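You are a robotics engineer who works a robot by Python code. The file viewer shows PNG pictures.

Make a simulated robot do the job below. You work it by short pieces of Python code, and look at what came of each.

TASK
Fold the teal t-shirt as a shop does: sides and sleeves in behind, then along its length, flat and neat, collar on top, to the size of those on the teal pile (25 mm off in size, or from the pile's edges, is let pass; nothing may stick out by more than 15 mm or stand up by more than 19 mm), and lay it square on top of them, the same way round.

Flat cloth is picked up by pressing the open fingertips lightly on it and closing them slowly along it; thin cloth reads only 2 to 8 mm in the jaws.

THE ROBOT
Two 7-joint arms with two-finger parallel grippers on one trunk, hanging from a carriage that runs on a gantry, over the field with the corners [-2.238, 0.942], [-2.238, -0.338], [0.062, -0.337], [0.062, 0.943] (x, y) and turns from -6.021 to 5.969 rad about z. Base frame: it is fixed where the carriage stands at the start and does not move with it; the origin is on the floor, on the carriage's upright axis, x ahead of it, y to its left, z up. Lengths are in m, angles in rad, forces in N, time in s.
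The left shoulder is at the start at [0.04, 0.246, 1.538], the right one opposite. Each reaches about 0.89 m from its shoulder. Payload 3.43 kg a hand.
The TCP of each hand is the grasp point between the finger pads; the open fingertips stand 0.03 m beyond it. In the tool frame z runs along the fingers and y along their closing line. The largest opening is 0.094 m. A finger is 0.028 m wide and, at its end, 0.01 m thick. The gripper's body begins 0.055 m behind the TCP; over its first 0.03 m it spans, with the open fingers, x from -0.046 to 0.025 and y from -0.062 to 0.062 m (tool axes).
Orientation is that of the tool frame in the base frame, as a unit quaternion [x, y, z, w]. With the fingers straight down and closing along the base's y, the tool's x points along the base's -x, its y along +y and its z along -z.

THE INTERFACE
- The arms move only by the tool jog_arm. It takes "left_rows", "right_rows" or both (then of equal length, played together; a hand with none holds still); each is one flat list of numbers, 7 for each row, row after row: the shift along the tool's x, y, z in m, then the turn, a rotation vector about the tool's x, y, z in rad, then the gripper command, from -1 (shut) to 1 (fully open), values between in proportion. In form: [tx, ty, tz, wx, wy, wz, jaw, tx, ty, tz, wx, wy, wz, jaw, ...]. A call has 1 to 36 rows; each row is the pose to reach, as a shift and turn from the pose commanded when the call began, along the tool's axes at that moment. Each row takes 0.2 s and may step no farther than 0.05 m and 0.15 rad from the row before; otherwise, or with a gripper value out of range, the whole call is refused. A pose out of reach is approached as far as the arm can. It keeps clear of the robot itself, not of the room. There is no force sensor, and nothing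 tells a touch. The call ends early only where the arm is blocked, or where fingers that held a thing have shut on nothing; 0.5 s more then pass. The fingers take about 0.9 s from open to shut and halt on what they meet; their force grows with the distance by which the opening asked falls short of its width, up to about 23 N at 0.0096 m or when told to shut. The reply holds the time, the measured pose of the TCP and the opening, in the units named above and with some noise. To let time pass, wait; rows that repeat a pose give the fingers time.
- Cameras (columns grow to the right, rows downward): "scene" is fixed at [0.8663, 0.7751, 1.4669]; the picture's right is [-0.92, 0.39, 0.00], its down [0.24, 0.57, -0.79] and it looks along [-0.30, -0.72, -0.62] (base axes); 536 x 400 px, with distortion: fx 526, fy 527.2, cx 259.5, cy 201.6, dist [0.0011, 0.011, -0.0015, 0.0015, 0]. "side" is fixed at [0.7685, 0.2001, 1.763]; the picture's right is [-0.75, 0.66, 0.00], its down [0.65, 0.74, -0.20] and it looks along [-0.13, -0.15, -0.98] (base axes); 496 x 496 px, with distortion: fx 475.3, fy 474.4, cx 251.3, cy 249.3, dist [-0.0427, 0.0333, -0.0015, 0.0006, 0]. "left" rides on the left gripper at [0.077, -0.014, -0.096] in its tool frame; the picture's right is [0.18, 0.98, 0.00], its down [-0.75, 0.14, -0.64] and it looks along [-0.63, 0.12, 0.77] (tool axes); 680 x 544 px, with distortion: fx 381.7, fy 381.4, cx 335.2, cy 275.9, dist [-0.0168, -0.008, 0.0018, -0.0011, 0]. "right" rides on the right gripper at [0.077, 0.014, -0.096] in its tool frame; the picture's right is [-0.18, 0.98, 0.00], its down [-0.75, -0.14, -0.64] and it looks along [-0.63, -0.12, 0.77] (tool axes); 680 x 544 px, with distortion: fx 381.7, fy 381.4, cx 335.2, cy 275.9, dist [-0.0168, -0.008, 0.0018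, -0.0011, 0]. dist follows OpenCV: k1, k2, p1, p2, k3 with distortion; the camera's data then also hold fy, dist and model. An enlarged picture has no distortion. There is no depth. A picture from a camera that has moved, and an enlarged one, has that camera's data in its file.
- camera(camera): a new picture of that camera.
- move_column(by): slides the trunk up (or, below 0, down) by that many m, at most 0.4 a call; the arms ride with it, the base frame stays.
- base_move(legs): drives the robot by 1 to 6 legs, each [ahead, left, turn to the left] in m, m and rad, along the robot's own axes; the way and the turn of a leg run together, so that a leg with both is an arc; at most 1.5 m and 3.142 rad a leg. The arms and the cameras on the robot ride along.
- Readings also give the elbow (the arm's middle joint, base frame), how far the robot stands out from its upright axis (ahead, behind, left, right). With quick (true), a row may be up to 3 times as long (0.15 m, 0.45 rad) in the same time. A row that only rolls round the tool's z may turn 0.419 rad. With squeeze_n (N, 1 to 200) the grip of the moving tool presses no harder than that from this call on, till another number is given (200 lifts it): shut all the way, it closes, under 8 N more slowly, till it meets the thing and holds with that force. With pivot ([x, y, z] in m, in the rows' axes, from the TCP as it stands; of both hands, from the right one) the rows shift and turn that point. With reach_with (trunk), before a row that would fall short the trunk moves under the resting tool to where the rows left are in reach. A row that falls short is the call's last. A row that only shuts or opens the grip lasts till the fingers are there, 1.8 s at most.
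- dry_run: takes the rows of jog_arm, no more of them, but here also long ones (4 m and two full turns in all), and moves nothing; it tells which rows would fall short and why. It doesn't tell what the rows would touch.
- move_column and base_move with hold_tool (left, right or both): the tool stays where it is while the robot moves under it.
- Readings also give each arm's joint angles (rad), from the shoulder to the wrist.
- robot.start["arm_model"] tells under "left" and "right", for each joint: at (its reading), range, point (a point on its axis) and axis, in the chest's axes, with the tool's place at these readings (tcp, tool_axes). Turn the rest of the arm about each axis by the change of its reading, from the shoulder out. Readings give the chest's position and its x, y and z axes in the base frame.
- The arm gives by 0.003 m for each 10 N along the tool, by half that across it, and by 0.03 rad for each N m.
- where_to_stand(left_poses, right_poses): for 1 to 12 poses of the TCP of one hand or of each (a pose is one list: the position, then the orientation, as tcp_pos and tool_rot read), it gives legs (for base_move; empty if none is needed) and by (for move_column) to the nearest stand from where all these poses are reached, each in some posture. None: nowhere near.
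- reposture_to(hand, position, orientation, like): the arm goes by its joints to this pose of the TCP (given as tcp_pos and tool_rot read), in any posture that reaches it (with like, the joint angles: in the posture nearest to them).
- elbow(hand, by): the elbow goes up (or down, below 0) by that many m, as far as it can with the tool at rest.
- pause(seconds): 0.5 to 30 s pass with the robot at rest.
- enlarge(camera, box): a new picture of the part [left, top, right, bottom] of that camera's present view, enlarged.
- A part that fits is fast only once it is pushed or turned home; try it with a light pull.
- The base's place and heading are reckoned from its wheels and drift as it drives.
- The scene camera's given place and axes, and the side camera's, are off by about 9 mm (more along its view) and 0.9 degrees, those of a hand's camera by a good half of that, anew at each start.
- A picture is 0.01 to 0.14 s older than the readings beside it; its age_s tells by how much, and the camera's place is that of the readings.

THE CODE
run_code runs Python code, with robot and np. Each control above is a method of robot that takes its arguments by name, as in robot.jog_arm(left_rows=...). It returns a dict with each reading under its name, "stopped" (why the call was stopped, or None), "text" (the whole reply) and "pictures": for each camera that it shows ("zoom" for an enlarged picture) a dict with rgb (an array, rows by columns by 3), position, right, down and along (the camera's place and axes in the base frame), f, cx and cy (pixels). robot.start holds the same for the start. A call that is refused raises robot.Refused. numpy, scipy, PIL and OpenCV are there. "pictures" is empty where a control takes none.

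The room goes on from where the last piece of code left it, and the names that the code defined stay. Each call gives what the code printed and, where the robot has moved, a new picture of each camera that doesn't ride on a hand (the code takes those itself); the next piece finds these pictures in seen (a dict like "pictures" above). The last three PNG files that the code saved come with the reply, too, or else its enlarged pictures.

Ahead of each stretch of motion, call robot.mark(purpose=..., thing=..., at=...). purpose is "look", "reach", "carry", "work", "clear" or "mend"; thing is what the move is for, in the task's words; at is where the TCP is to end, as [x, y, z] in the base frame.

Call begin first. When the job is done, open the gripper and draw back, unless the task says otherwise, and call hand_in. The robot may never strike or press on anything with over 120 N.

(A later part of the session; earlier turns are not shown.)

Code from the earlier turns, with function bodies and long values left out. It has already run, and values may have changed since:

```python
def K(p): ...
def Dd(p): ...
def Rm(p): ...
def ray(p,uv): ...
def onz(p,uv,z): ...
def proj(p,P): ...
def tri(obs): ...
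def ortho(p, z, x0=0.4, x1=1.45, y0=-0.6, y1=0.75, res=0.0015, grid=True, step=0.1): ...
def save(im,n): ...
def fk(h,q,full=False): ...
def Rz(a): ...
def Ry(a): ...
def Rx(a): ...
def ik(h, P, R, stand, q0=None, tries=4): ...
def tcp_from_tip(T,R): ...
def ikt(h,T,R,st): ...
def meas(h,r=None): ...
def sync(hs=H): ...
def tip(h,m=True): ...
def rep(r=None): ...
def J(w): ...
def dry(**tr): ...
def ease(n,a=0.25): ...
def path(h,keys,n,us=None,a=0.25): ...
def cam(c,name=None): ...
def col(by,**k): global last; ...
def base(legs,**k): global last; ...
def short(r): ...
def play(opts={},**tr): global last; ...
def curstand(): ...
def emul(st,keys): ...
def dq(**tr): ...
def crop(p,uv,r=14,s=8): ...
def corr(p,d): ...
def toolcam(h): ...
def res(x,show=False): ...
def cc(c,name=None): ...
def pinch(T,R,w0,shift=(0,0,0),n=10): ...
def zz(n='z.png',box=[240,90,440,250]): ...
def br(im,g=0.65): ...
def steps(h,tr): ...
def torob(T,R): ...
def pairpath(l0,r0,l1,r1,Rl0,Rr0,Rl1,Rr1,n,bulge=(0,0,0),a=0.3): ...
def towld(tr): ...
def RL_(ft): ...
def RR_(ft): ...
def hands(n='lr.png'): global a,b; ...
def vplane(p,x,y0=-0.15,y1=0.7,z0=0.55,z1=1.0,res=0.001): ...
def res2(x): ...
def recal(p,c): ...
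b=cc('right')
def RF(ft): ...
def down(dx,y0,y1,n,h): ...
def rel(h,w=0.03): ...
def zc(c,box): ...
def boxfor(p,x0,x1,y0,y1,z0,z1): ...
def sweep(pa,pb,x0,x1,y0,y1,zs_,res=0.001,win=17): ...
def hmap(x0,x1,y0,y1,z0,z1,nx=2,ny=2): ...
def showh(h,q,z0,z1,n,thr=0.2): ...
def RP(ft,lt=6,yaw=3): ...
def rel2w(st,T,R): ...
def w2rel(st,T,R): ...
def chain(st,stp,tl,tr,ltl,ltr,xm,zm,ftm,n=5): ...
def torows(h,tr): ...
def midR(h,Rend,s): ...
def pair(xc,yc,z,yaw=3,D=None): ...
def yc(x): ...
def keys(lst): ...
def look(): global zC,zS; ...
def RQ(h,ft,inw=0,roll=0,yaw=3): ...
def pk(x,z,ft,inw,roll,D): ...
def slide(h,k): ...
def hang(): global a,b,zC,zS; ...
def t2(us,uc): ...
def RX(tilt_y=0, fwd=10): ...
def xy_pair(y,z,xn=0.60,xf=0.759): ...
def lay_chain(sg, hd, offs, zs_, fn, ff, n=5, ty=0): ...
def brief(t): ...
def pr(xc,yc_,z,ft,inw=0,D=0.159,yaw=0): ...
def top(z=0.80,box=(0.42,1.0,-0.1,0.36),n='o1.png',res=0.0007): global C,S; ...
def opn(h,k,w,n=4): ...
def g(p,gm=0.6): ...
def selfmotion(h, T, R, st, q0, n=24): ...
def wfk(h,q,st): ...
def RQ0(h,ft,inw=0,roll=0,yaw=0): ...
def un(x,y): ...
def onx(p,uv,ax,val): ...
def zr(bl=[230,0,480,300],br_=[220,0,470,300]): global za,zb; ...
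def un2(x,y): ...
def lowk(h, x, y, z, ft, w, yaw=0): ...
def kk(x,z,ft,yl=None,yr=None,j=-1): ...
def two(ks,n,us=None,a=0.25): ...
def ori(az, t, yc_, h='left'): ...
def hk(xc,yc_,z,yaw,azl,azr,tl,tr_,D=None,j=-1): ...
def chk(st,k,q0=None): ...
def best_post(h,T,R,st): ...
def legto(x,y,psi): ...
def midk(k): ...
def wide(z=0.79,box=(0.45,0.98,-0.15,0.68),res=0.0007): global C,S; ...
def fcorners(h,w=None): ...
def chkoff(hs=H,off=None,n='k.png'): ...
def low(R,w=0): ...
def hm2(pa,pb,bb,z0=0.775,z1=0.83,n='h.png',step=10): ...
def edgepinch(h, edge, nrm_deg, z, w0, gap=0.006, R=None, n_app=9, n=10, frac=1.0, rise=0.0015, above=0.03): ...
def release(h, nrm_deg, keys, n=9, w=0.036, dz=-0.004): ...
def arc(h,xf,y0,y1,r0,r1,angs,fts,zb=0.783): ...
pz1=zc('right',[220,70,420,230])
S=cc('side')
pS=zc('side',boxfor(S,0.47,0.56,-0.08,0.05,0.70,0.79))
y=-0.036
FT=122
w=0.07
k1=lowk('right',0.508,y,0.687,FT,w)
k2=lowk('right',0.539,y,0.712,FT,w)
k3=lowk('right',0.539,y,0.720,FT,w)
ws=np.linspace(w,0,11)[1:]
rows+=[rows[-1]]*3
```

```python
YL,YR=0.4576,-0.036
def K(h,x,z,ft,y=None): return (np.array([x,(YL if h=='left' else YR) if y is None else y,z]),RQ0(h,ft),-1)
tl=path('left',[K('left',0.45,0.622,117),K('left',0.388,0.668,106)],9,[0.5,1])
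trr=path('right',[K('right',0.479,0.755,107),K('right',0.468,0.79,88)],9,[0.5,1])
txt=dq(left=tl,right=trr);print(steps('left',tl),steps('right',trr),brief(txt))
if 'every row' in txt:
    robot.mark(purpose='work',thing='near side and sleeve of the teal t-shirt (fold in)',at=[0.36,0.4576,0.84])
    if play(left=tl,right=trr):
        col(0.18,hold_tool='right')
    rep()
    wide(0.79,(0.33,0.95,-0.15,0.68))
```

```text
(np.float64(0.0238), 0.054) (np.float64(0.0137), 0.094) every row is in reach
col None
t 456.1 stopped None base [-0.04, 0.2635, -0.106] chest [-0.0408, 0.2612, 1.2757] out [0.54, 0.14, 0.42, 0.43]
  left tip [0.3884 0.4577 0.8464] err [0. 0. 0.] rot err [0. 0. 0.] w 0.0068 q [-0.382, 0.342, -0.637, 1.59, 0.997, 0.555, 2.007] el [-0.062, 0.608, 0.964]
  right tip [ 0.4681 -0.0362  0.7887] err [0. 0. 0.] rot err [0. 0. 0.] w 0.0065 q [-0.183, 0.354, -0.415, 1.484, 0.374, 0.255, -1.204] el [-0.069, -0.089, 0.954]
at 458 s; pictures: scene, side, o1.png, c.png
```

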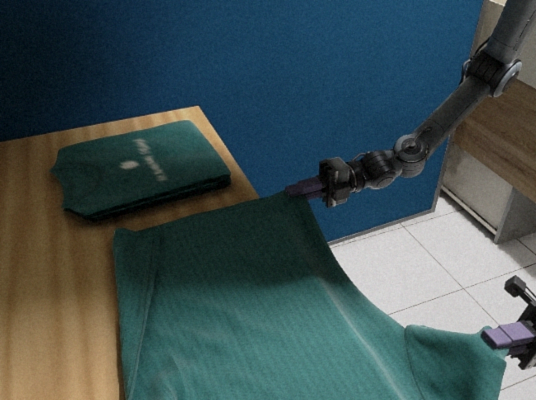

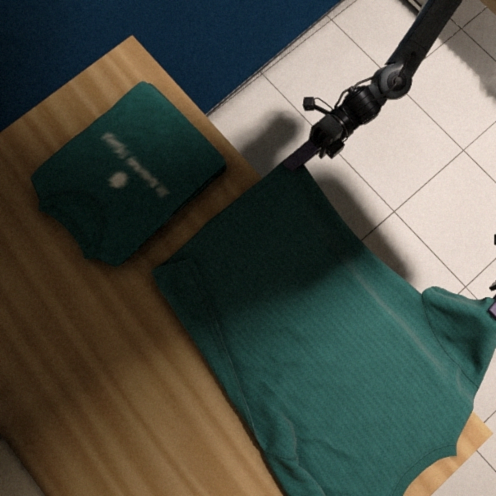

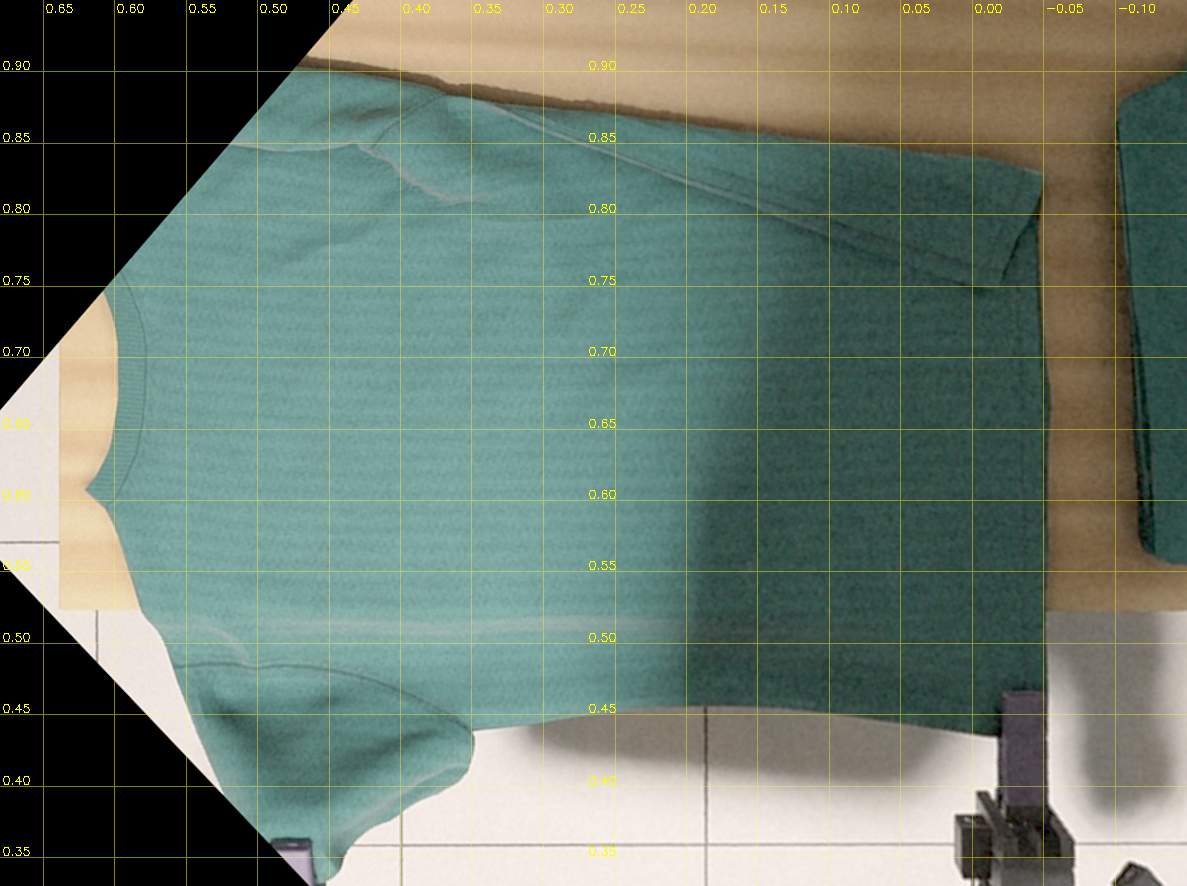

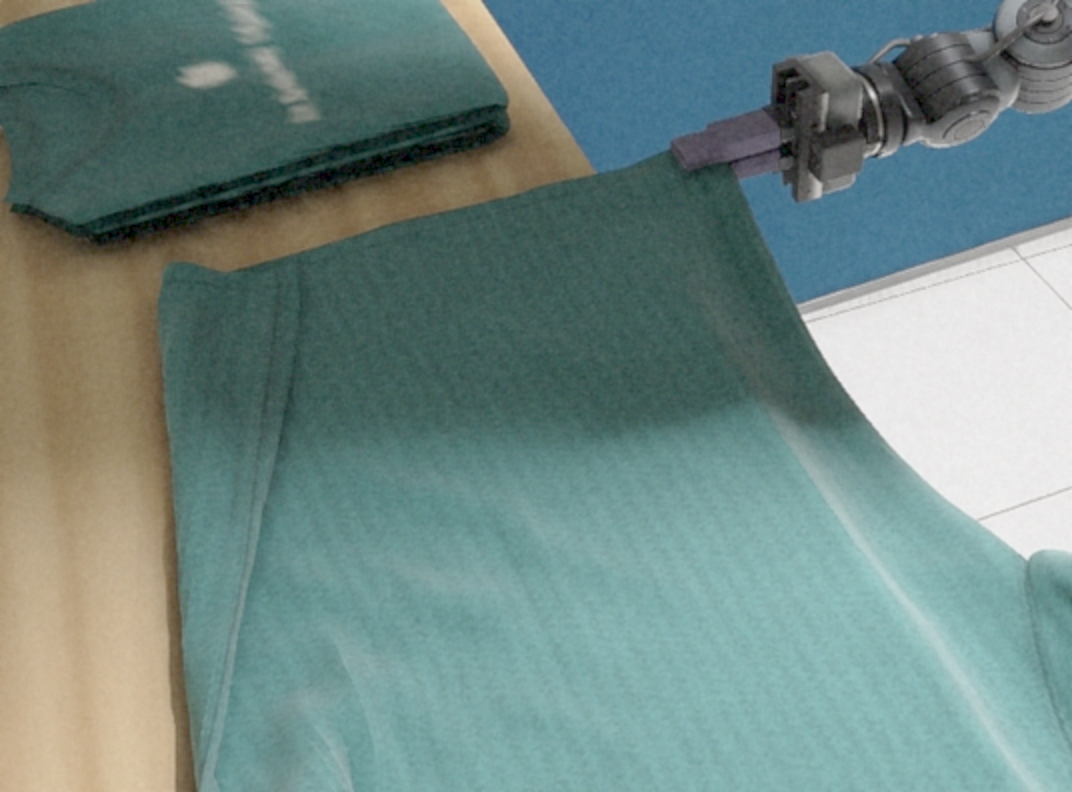

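```python
kl=[K('left',0.405,0.915,96),K('left',0.47,0.972,80),K('left',0.565,0.992,58),K('left',0.655,0.962,36)]
kr=[K('right',0.476,0.818,76),K('right',0.505,0.850,62),K('right',0.548,0.861,46),K('right',0.585,0.848,30)]
us=[0.22,0.48,0.74,1]
tl=path('left',kl,16,us);trr=path('right',kr,16,us)
txt=dq(left=tl,right=trr);print(steps('left',tl),steps('right',trr),brief(txt))
if 'every row' in txt:
    robot.mark(purpose='work',thing='near side and sleeve of the teal t-shirt (fold in)',at=[0.748,0.4576,0.83])
    if play(left=tl,right=trr):
        base([legto(0.058,0.2635,-0.2)],hold_tool='both')
    rep()
    wide(0.79,(0.45,0.95,-0.15,0.68));hands()
```

```text
(np.float64(0.0333), 0.117) (np.float64(0.0165), 0.085) every row is in reach
base None
t 466.6 stopped None base [0.052, 0.2631, -0.201] chest [0.0573, 0.2615, 1.2762] out [0.59, 0.09, 0.35, 0.33]
  left tip [0.6551 0.4568 0.9629] err [0. 0. 0.] rot err [0. 0. 0.] w 0.0068 q [0.129, 0.073, 0.096, 2.093, -0.103, -1.602, 1.784] el [0.224, 0.507, 0.945]
  right tip [ 0.5852 -0.0355  0.8485] err [0. 0. 0.] rot err [0. 0. 0.] w 0.0065 q [0.234, 0.099, -0.024, 1.705, -0.904, -1.326, -0.805] el [0.147, -0.042, 0.956]
at 469 s; pictures: scene, side, o1.png, c.png, lr.png
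```

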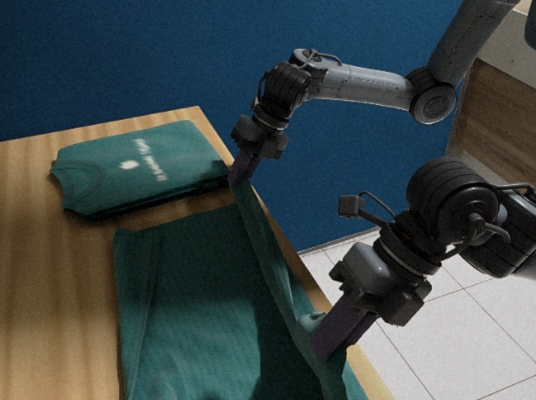

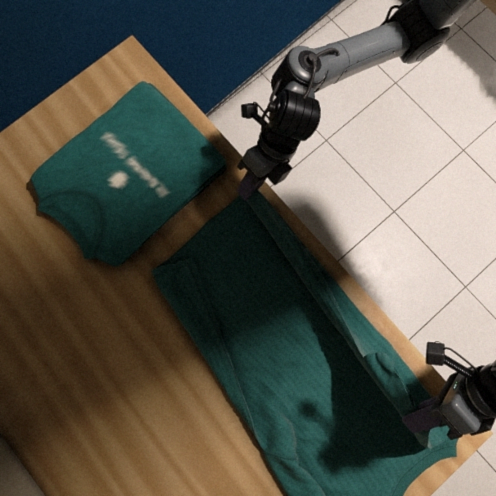

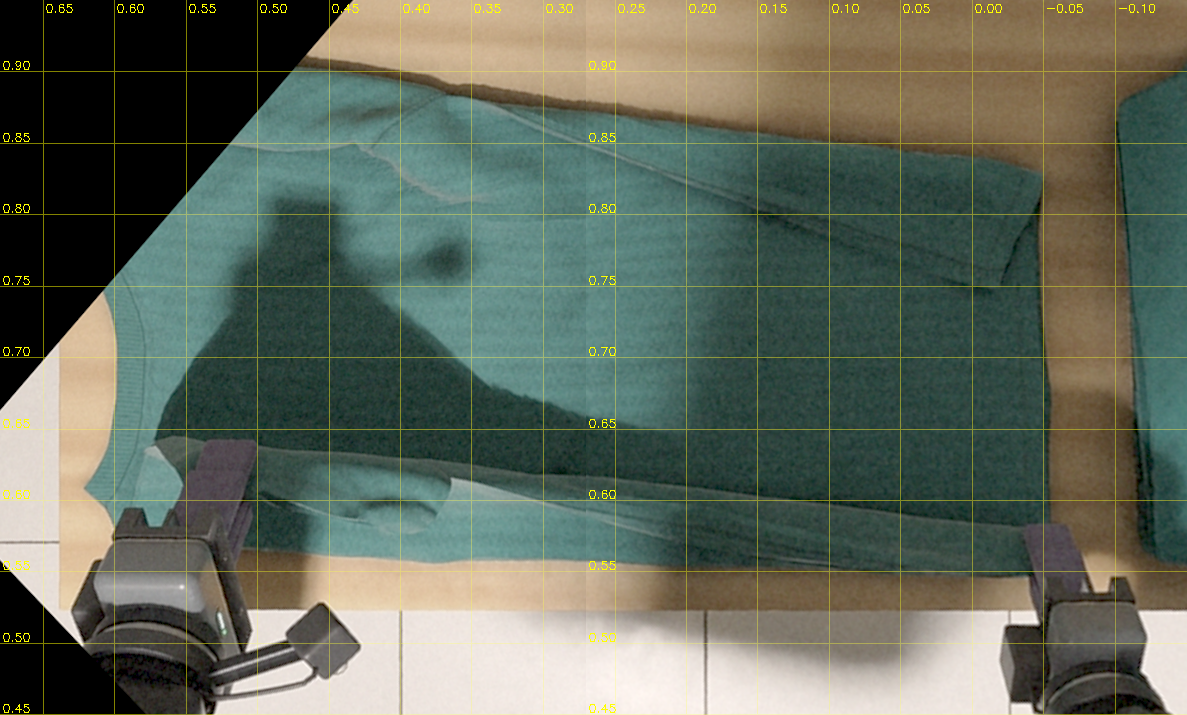

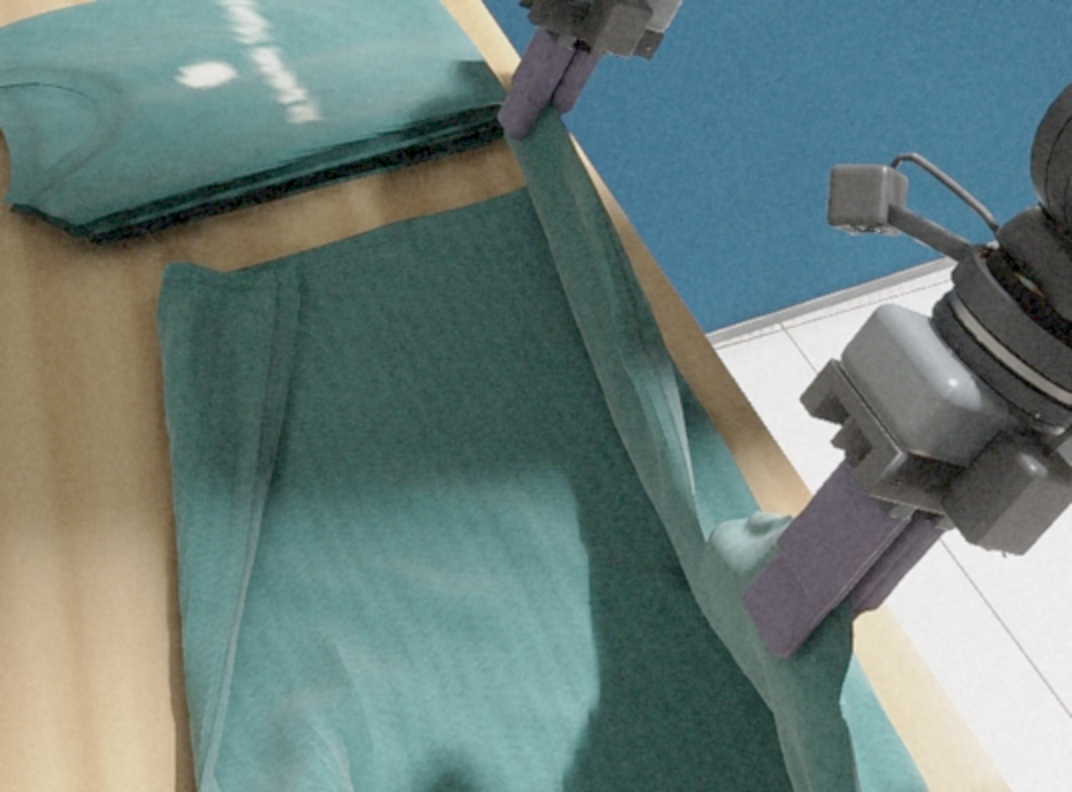

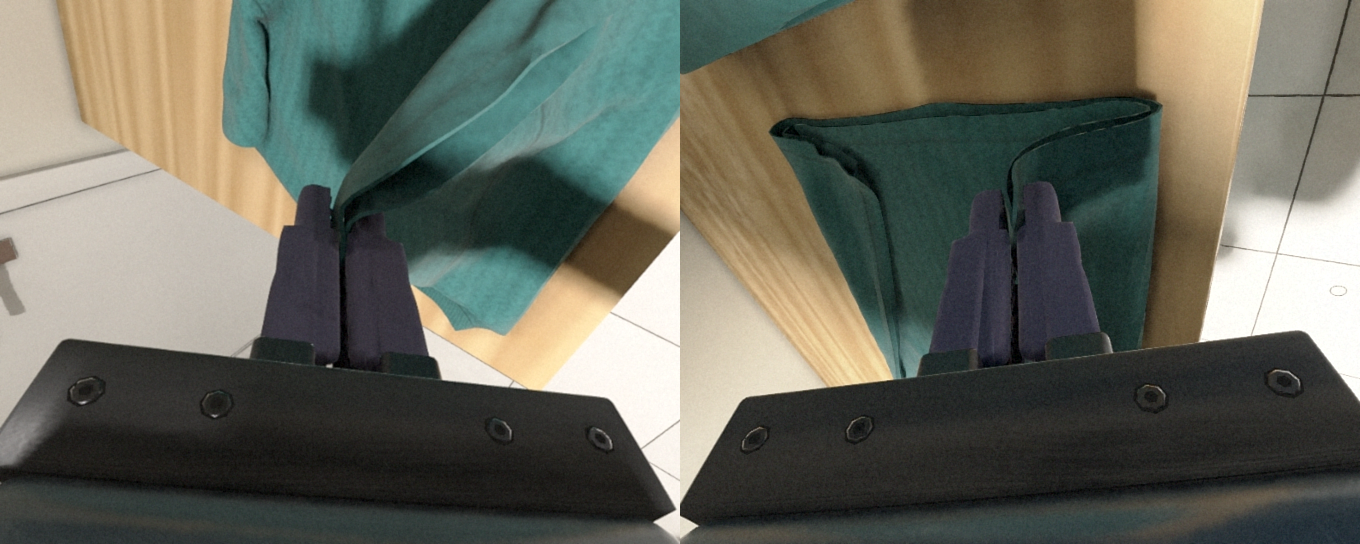

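```python
kl=[K('left',0.70,0.912,16),K('left',0.732,0.855,0),K('left',0.745,0.808,-10)]
kr=[K('right',0.600,0.834,14),K('right',0.610,0.817,-2),K('right',0.616,0.802,-12)]
us=[0.35,0.7,1]
tl=path('left',kl,13,us);trr=path('right',kr,13,us)
txt=dq(left=tl,right=trr);print(steps('left',tl),steps('right',trr),brief(txt))
if 'every row' in txt:
    robot.mark(purpose='work',thing='near side and sleeve of the teal t-shirt (fold in)',at=list(tcp_from_tip(kl[-1][0],kl[-1][1])))
    play(left=tl,right=trr)
    rep()
    wide(0.79,(0.45,0.95,-0.15,0.68));hands()
```

```text
(np.float64(0.0199), 0.098) (np.float64(0.007), 0.078) every row is in reach
t 474.2 stopped None base [0.052, 0.263, -0.201] chest [0.0571, 0.2615, 1.2762] out [0.72, 0.09, 0.38, 0.31]
  left tip [0.7443 0.4577 0.8077] err [-0.8  0.1 -0.2] rot err [-0.    -0.005 -0.001] w 0.0068 q [0.867, 0.11, 0.108, 0.625, -0.051, -1.669, 1.669] el [0.425, 0.479, 1.082]
  right tip [ 0.6159 -0.0361  0.8017] err [-0.1 -0.1 -0.2] rot err [ 0.    -0.002  0.   ] w 0.0065 q [0.855, -0.049, 0.038, 0.62, -0.737, -1.717, -1.012] el [0.32, -0.028, 1.078]
at 476 s; pictures: scene, side, o1.png, c.png, lr.png
```

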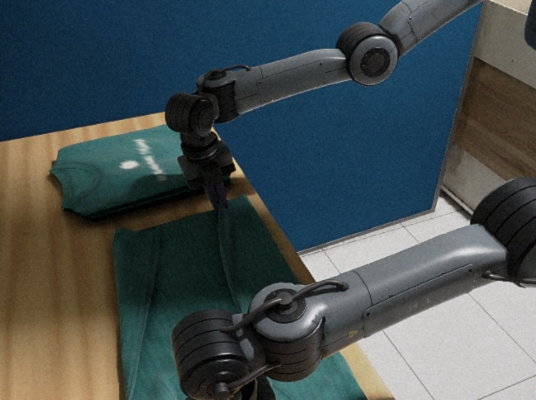

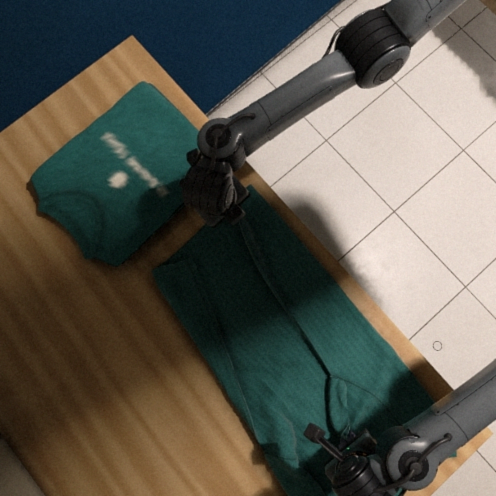

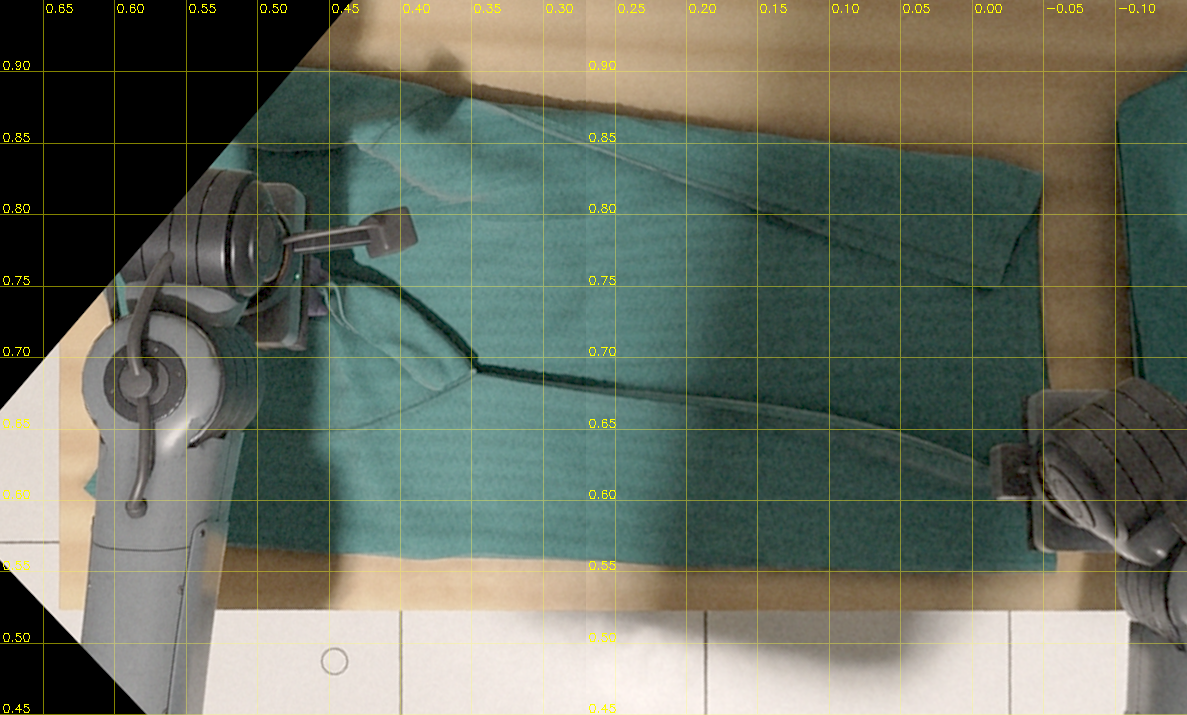

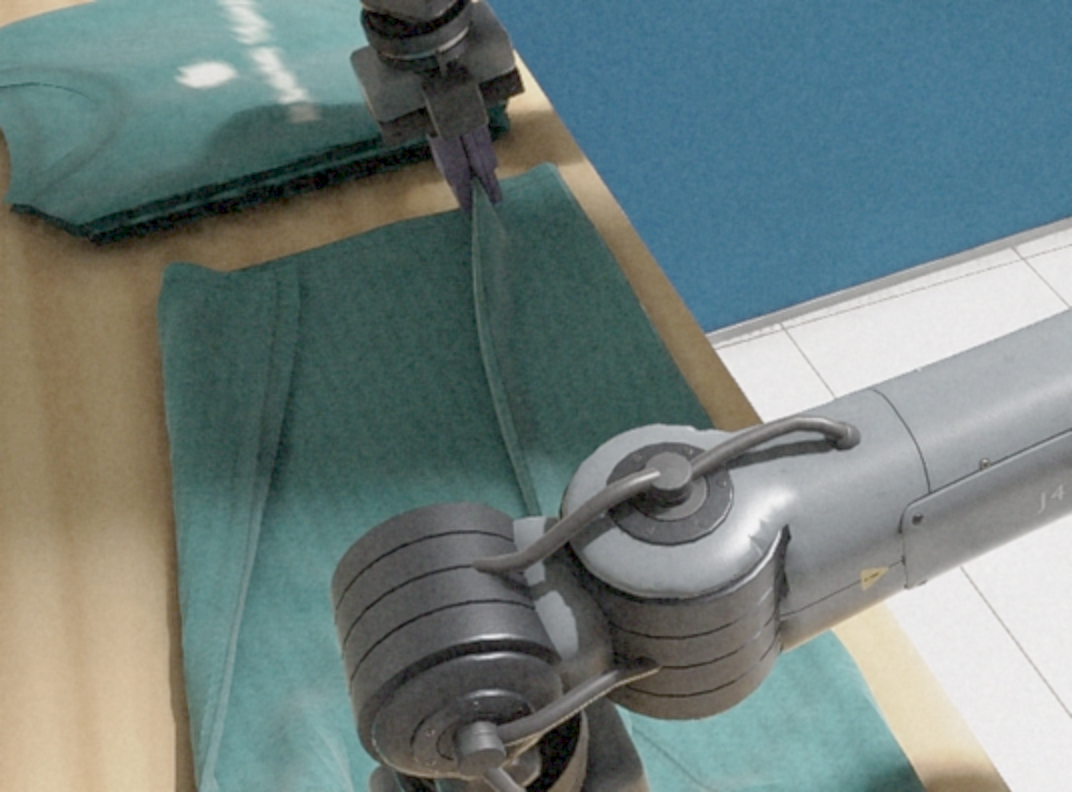

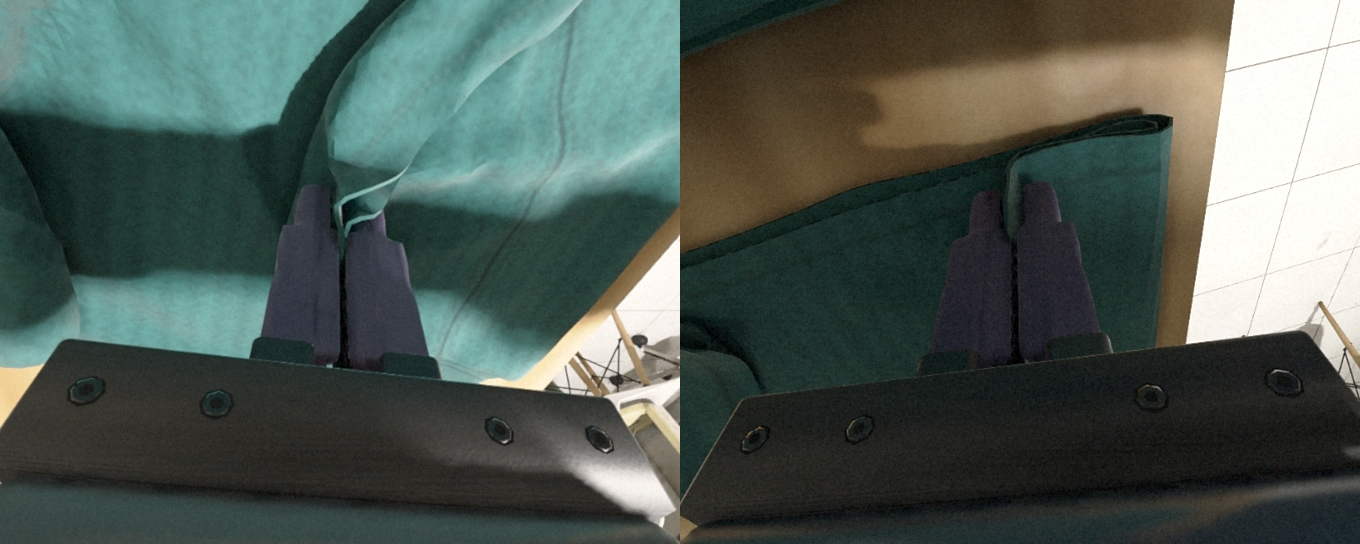

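```python
kl=[K('left',0.725,0.862,6),K('left',0.66,0.925,34),K('left',0.578,0.948,60)]
tl=path('left',kl,13)
txt=dq(left=tl);print(steps('left',tl),brief(txt))
if 'every row' in txt:
    robot.mark(purpose='mend',thing='near fold of the teal t-shirt (too far in at the shoulder)',at=list(tcp_from_tip(kl[-1][0],kl[-1][1])))
    play(left=tl)
    rep()
    wide(0.79,(0.45,0.95,-0.15,0.68));hands()
```

```text
(np.float64(0.0259), 0.123) every row is in reach
t 479.5 stopped None base [0.052, 0.2631, -0.201] chest [0.057, 0.2616, 1.2758] out [0.71, 0.09, 0.52, 0.31]
  left tip [0.5771 0.4573 0.9476] err [-0.9 -0.3 -0.5] rot err [ 0.001 -0.003  0.001] w 0.0068 q [-0.243, 0.667, -0.476, 2.335, 0.801, -0.977, 1.763] el [0.147, 0.697, 1.002]
  right tip [ 0.6155 -0.0358  0.8016] err [-0.5  0.2 -0.4] rot err [0. 0. 0.] w 0.0065 q [0.855, -0.049, 0.04, 0.621, -0.738, -1.719, -1.011] el [0.32, -0.028, 1.077]
at 480 s; pictures: scene, side, o1.png, c.png, lr.png
```

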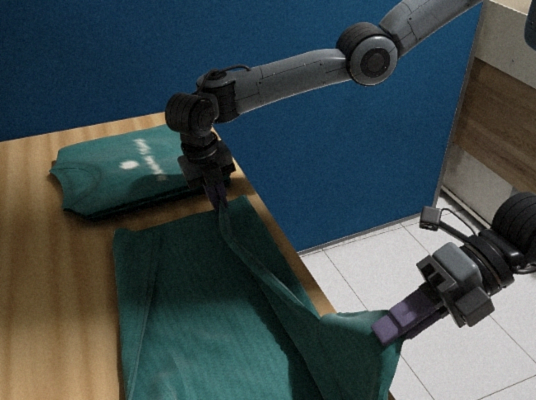

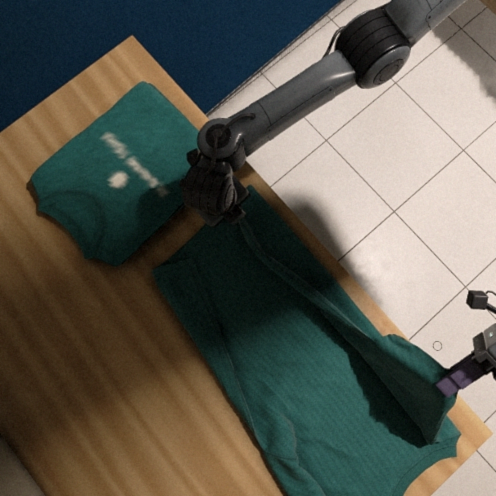

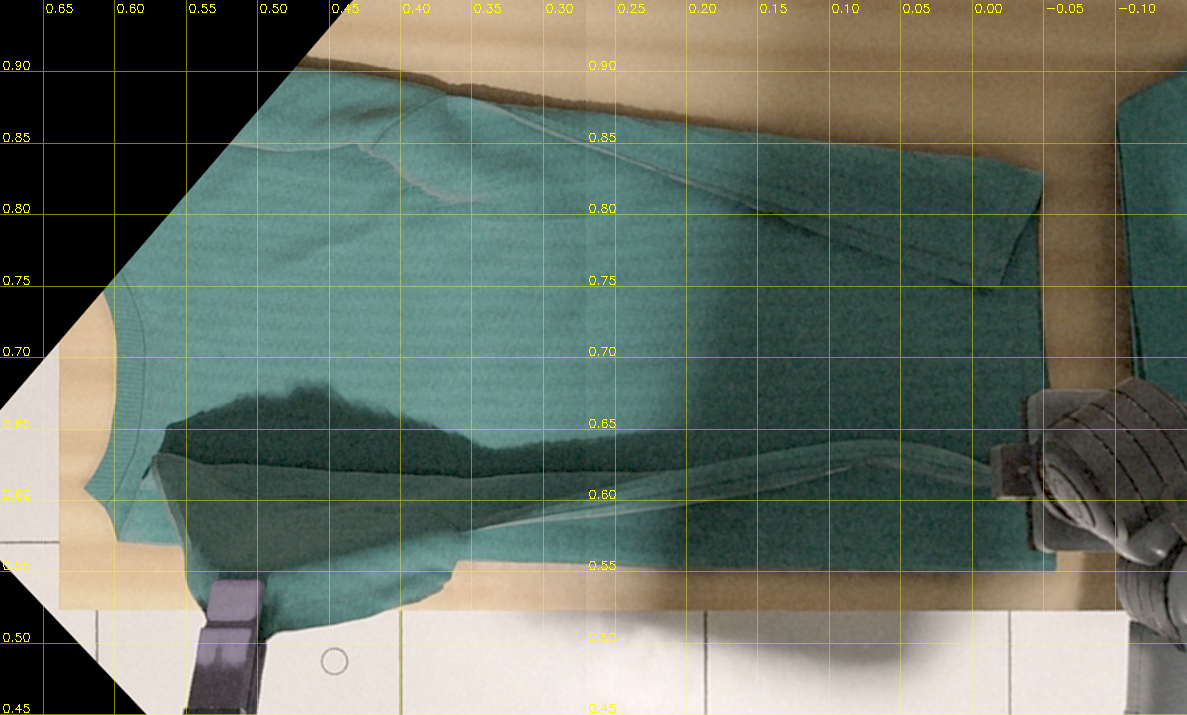

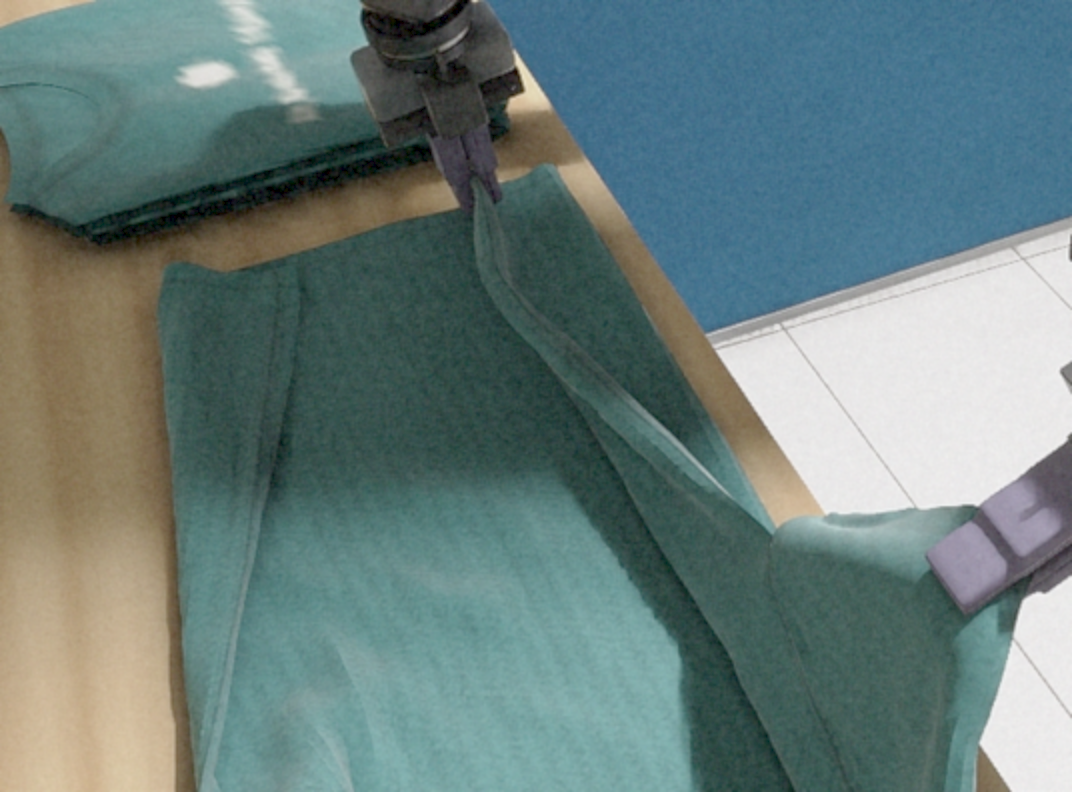

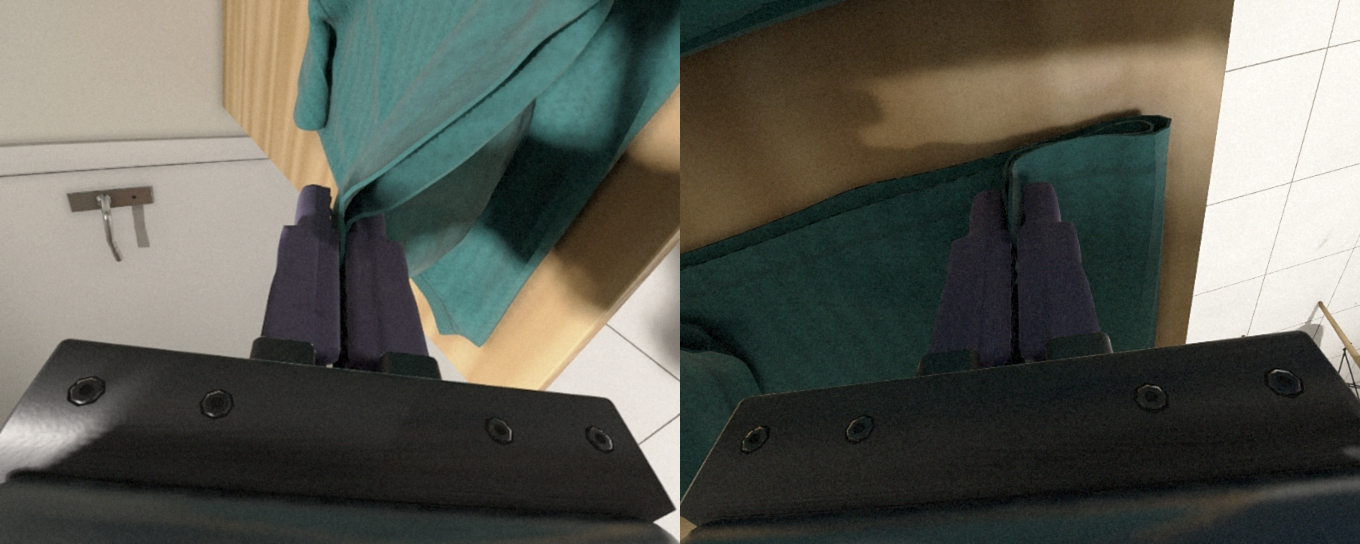

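```python
for x,z,ft in ((0.535,0.985,75),(0.535,0.985,90),(0.52,0.975,90),(0.51,0.97,100),(0.55,0.995,75)):
    tl=path('left',[K('left',x,z,ft)],8)
    print(x,z,ft,dq(left=tl)[:330].replace('\n',' | '))
    for st in ((0.057,0.2615,-0.2,1.276),(0.057,0.2615,-0.2,1.33),(0.01,0.2615,-0.2,1.276)):
        print('    ',st,best_post('left',(x,0.4576,z),RQ0('left',ft),st)[1:])
```

```text
0.535 0.985 75 every row is in reach
     (0.057, 0.2615, -0.2, 1.276) (0.08, np.float64(0.0001), [0.1, 0.7, 1.01])
     (0.057, 0.2615, -0.2, 1.33) (0.23, np.float64(0.0), [0.1, 0.71, 1.07])
     (0.01, 0.2615, -0.2, 1.276) (0.18, np.float64(0.0001), [0.11, 0.71, 1.02])
0.535 0.985 90 every row is in reach
     (0.057, 0.2615, -0.2, 1.276) (0.23, np.float64(0.0), [0.08, 0.7, 1.01])
     (0.057, 0.2615, -0.2, 1.33) (0.39, np.float64(0.0), [0.07, 0.68, 1.05])
     (0.01, 0.2615, -0.2, 1.276) (0.32, np.float64(0.0), [0.08, 0.69, 1.0])
0.52 0.975 90 every row is in reach
     (0.057, 0.2615, -0.2, 1.276) (0.23, np.float64(0.0), [0.07, 0.69, 1.01])
     (0.057, 0.2615, -0.2, 1.33) (0.4, np.float64(0.0), [0.06, 0.68, 1.06])
     (0.01, 0.2615, -0.2, 1.276) (0.32, np.float64(0.0), [0.06, 0.69, 1.0])
0.51 0.97 100 every row is in reach
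     (0.057, 0.2615, -0.2, 1.276) (0.36, np.float64(0.0), [0.05, 0.67, 1.0])
     (0.057, 0.2615, -0.2, 1.33) (0.54, np.float64(0.0), [0.03, 0.65, 1.05])
     (0.01, 0.2615, -0.2, 1.276) (0.43, np.float64(0.0), [0.04, 0.67, 0.99])
0.55 0.995 75 every row is in reach
     (0.057, 0.2615, -0.2, 1.276) (0.09, np.float64(0.0001), [0.12, 0.7, 1.01])
     (0.057, 0.2615, -0.2, 1.33) (0.23, np.float64(0.0), [0.12, 0.71, 1.07])
     (0.01, 0.2615, -0.2, 1.276) (0.2, np.float64(0.0), [0.13, 0.72, 1.02])
at 480 s; pictures: scene, side
```

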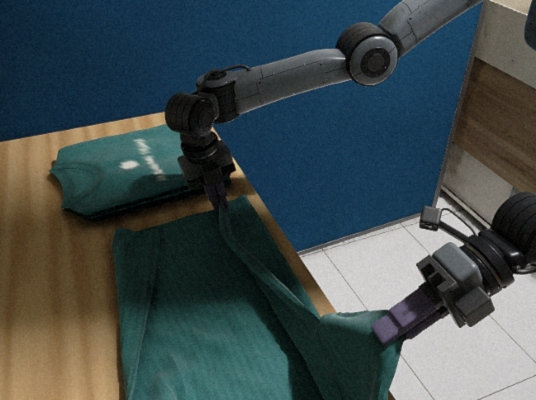

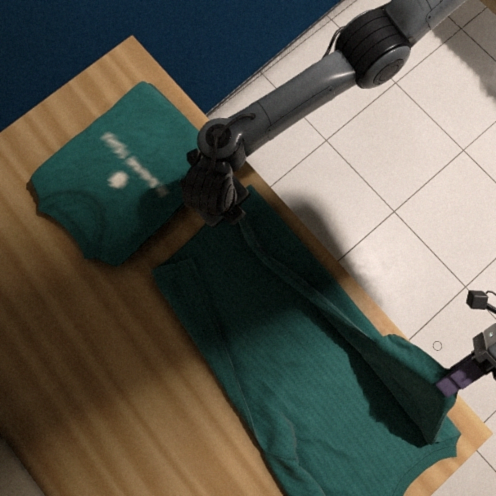

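```python
kl=[K('left',0.545,0.975,78),K('left',0.508,0.972,94)]
tl=path('left',kl,8)
txt=dq(left=tl);print(steps('left',tl),brief(txt))
if 'every row' in txt:
    robot.mark(purpose='mend',thing='near fold of the teal t-shirt (too far in at the shoulder)',at=list(tcp_from_tip(kl[-1][0],kl[-1][1])))
    play(left=tl)
    rep()
    wide(0.79,(0.45,0.95,-0.15,0.68));hands()
```

```text
(np.float64(0.0132), 0.095) every row is in reach
t 481.9 stopped None base [0.052, 0.2631, -0.201] chest [0.0571, 0.2616, 1.2763] out [0.71, 0.15, 0.51, 0.31]
  left tip [0.5076 0.4575 0.9716] err [-0.4  0.  -0.4] rot err [ 0.    -0.    -0.002] w 0.0068 q [-0.499, 0.63, -0.654, 2.234, 1.068, 0.019, 1.724] el [0.07, 0.698, 1.014]
  right tip [ 0.6157 -0.0359  0.8017] err [-0.3  0.1 -0.3] rot err [0. 0. 0.] w 0.0065 q [0.855, -0.049, 0.038, 0.62, -0.737, -1.717, -1.012] el [0.32, -0.028, 1.078]
at 483 s; pictures: scene, side, o1.png, c.png, lr.png
```

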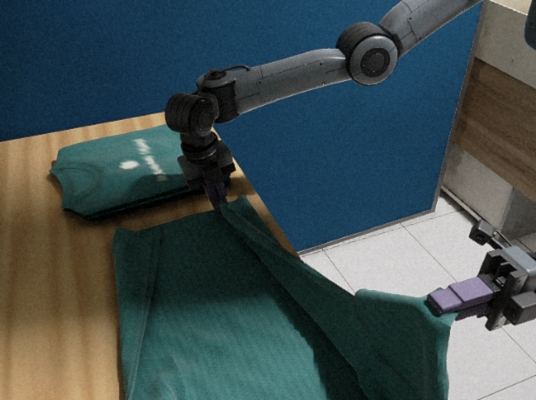

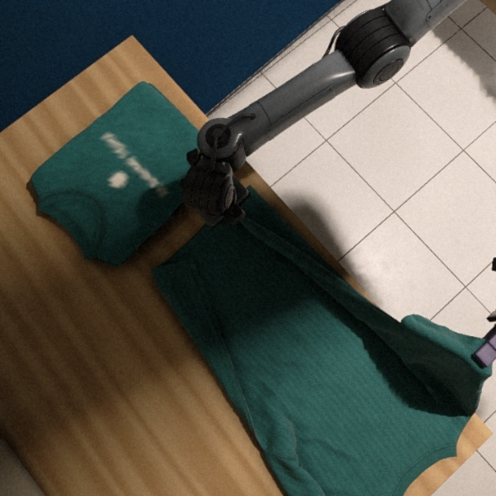

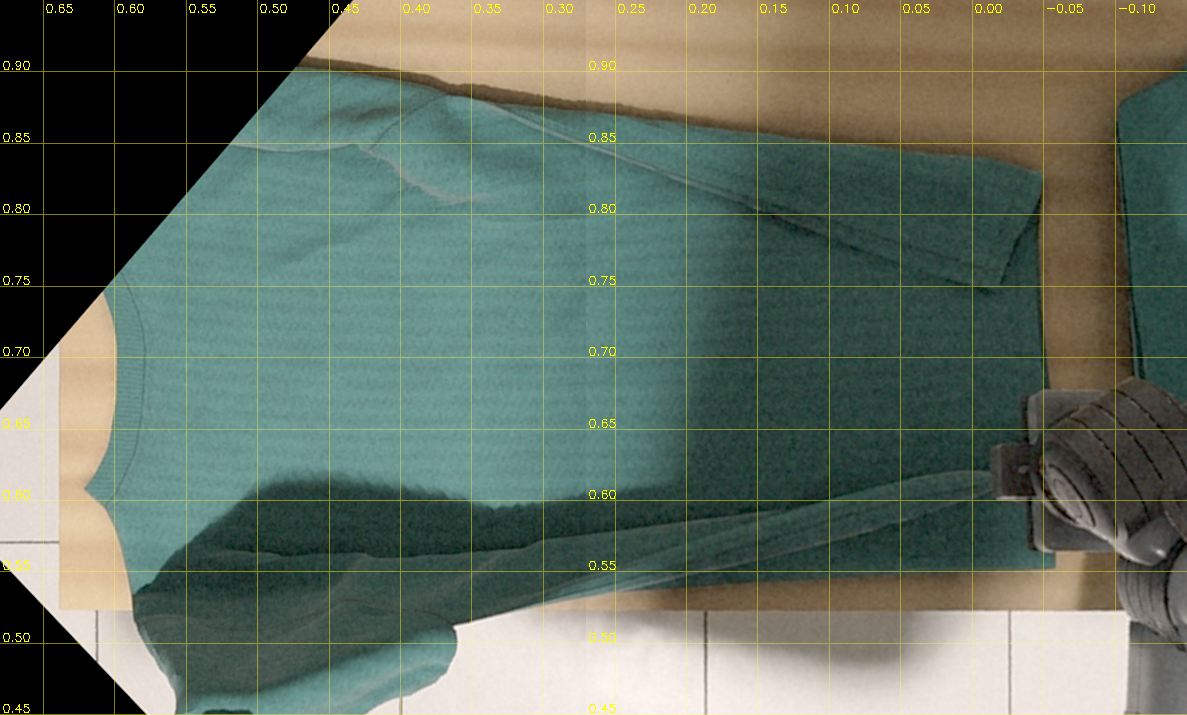

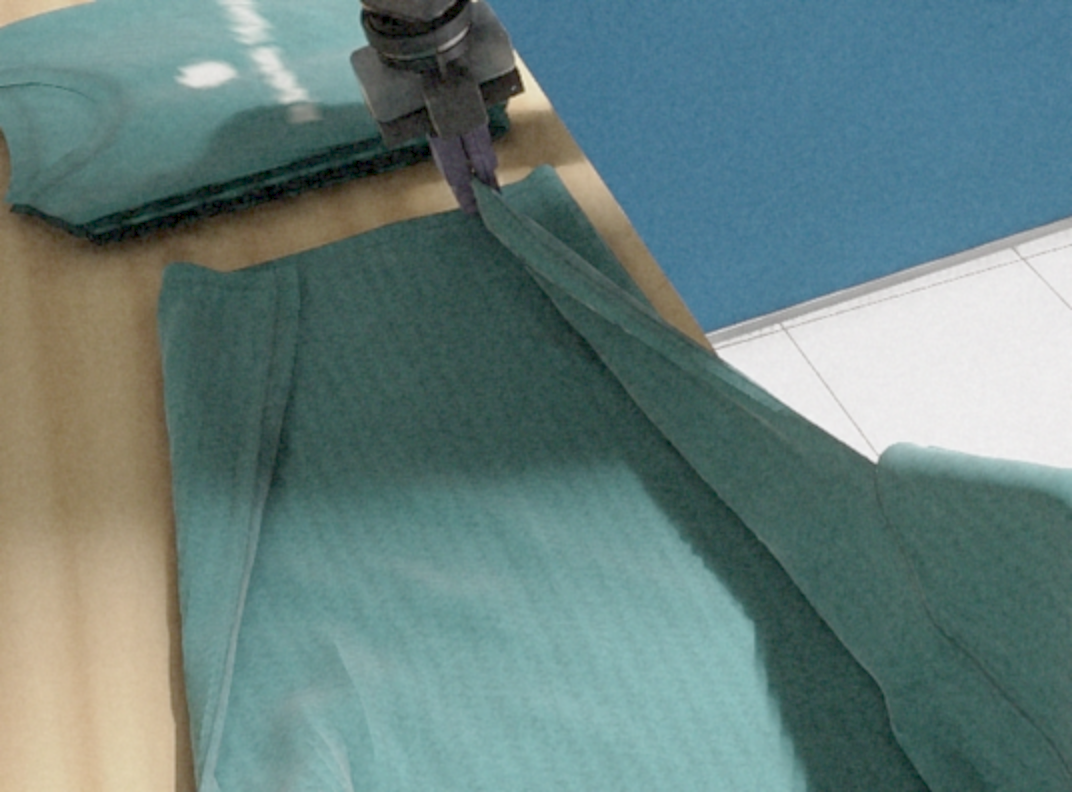

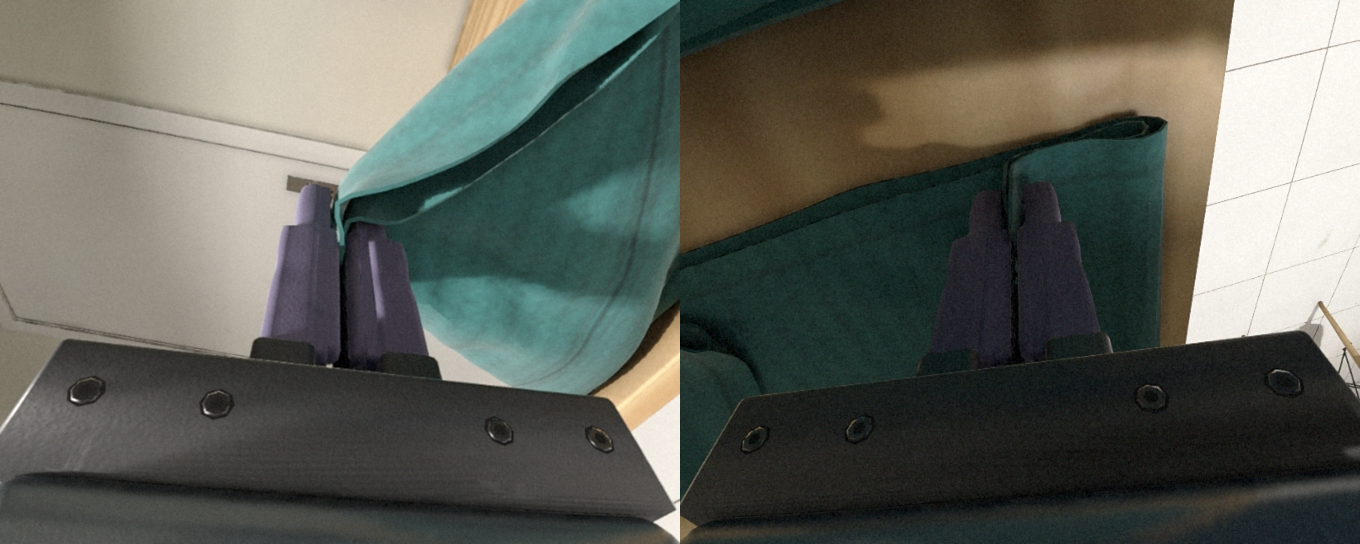

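```python
kl=[K('left',0.585,0.950,60),K('left',0.655,0.918,28),K('left',0.708,0.868,2),K('left',0.738,0.816,-11)]
tl=path('left',kl,19,[0.28,0.55,0.8,1],a=0.2)
txt=dq(left=tl);print(steps('left',tl),brief(txt))
if 'every row' in txt:
    robot.mark(purpose='work',thing='near side and sleeve of the teal t-shirt (fold in)',at=list(tcp_from_tip(kl[-1][0],kl[-1][1])))
    play(left=tl)
    rep()
    wide(0.79,(0.45,0.95,-0.15,0.68));hands()
```

```text
(np.float64(0.021), 0.134) every row is in reach
t 487.4 stopped None base [0.052, 0.2631, -0.201] chest [0.0572, 0.2614, 1.2759] out [0.72, 0.09, 0.38, 0.31]
  left tip [0.7378 0.4568 0.8156] err [-0.2 -0.8 -0.4] rot err [0.    0.001 0.001] w 0.0068 q [0.85, 0.108, 0.126, 0.674, -0.106, -1.724, 1.717] el [0.4209, 0.48, 1.077]
  right tip [ 0.6159 -0.036   0.8018] err [-0.1  0.  -0.2] rot err [0. 0. 0.] w 0.0065 q [0.855, -0.049, 0.04, 0.62, -0.738, -1.719, -1.011] el [0.32, -0.028, 1.077]
at 490 s; pictures: scene, side, o1.png, c.png, lr.png
```

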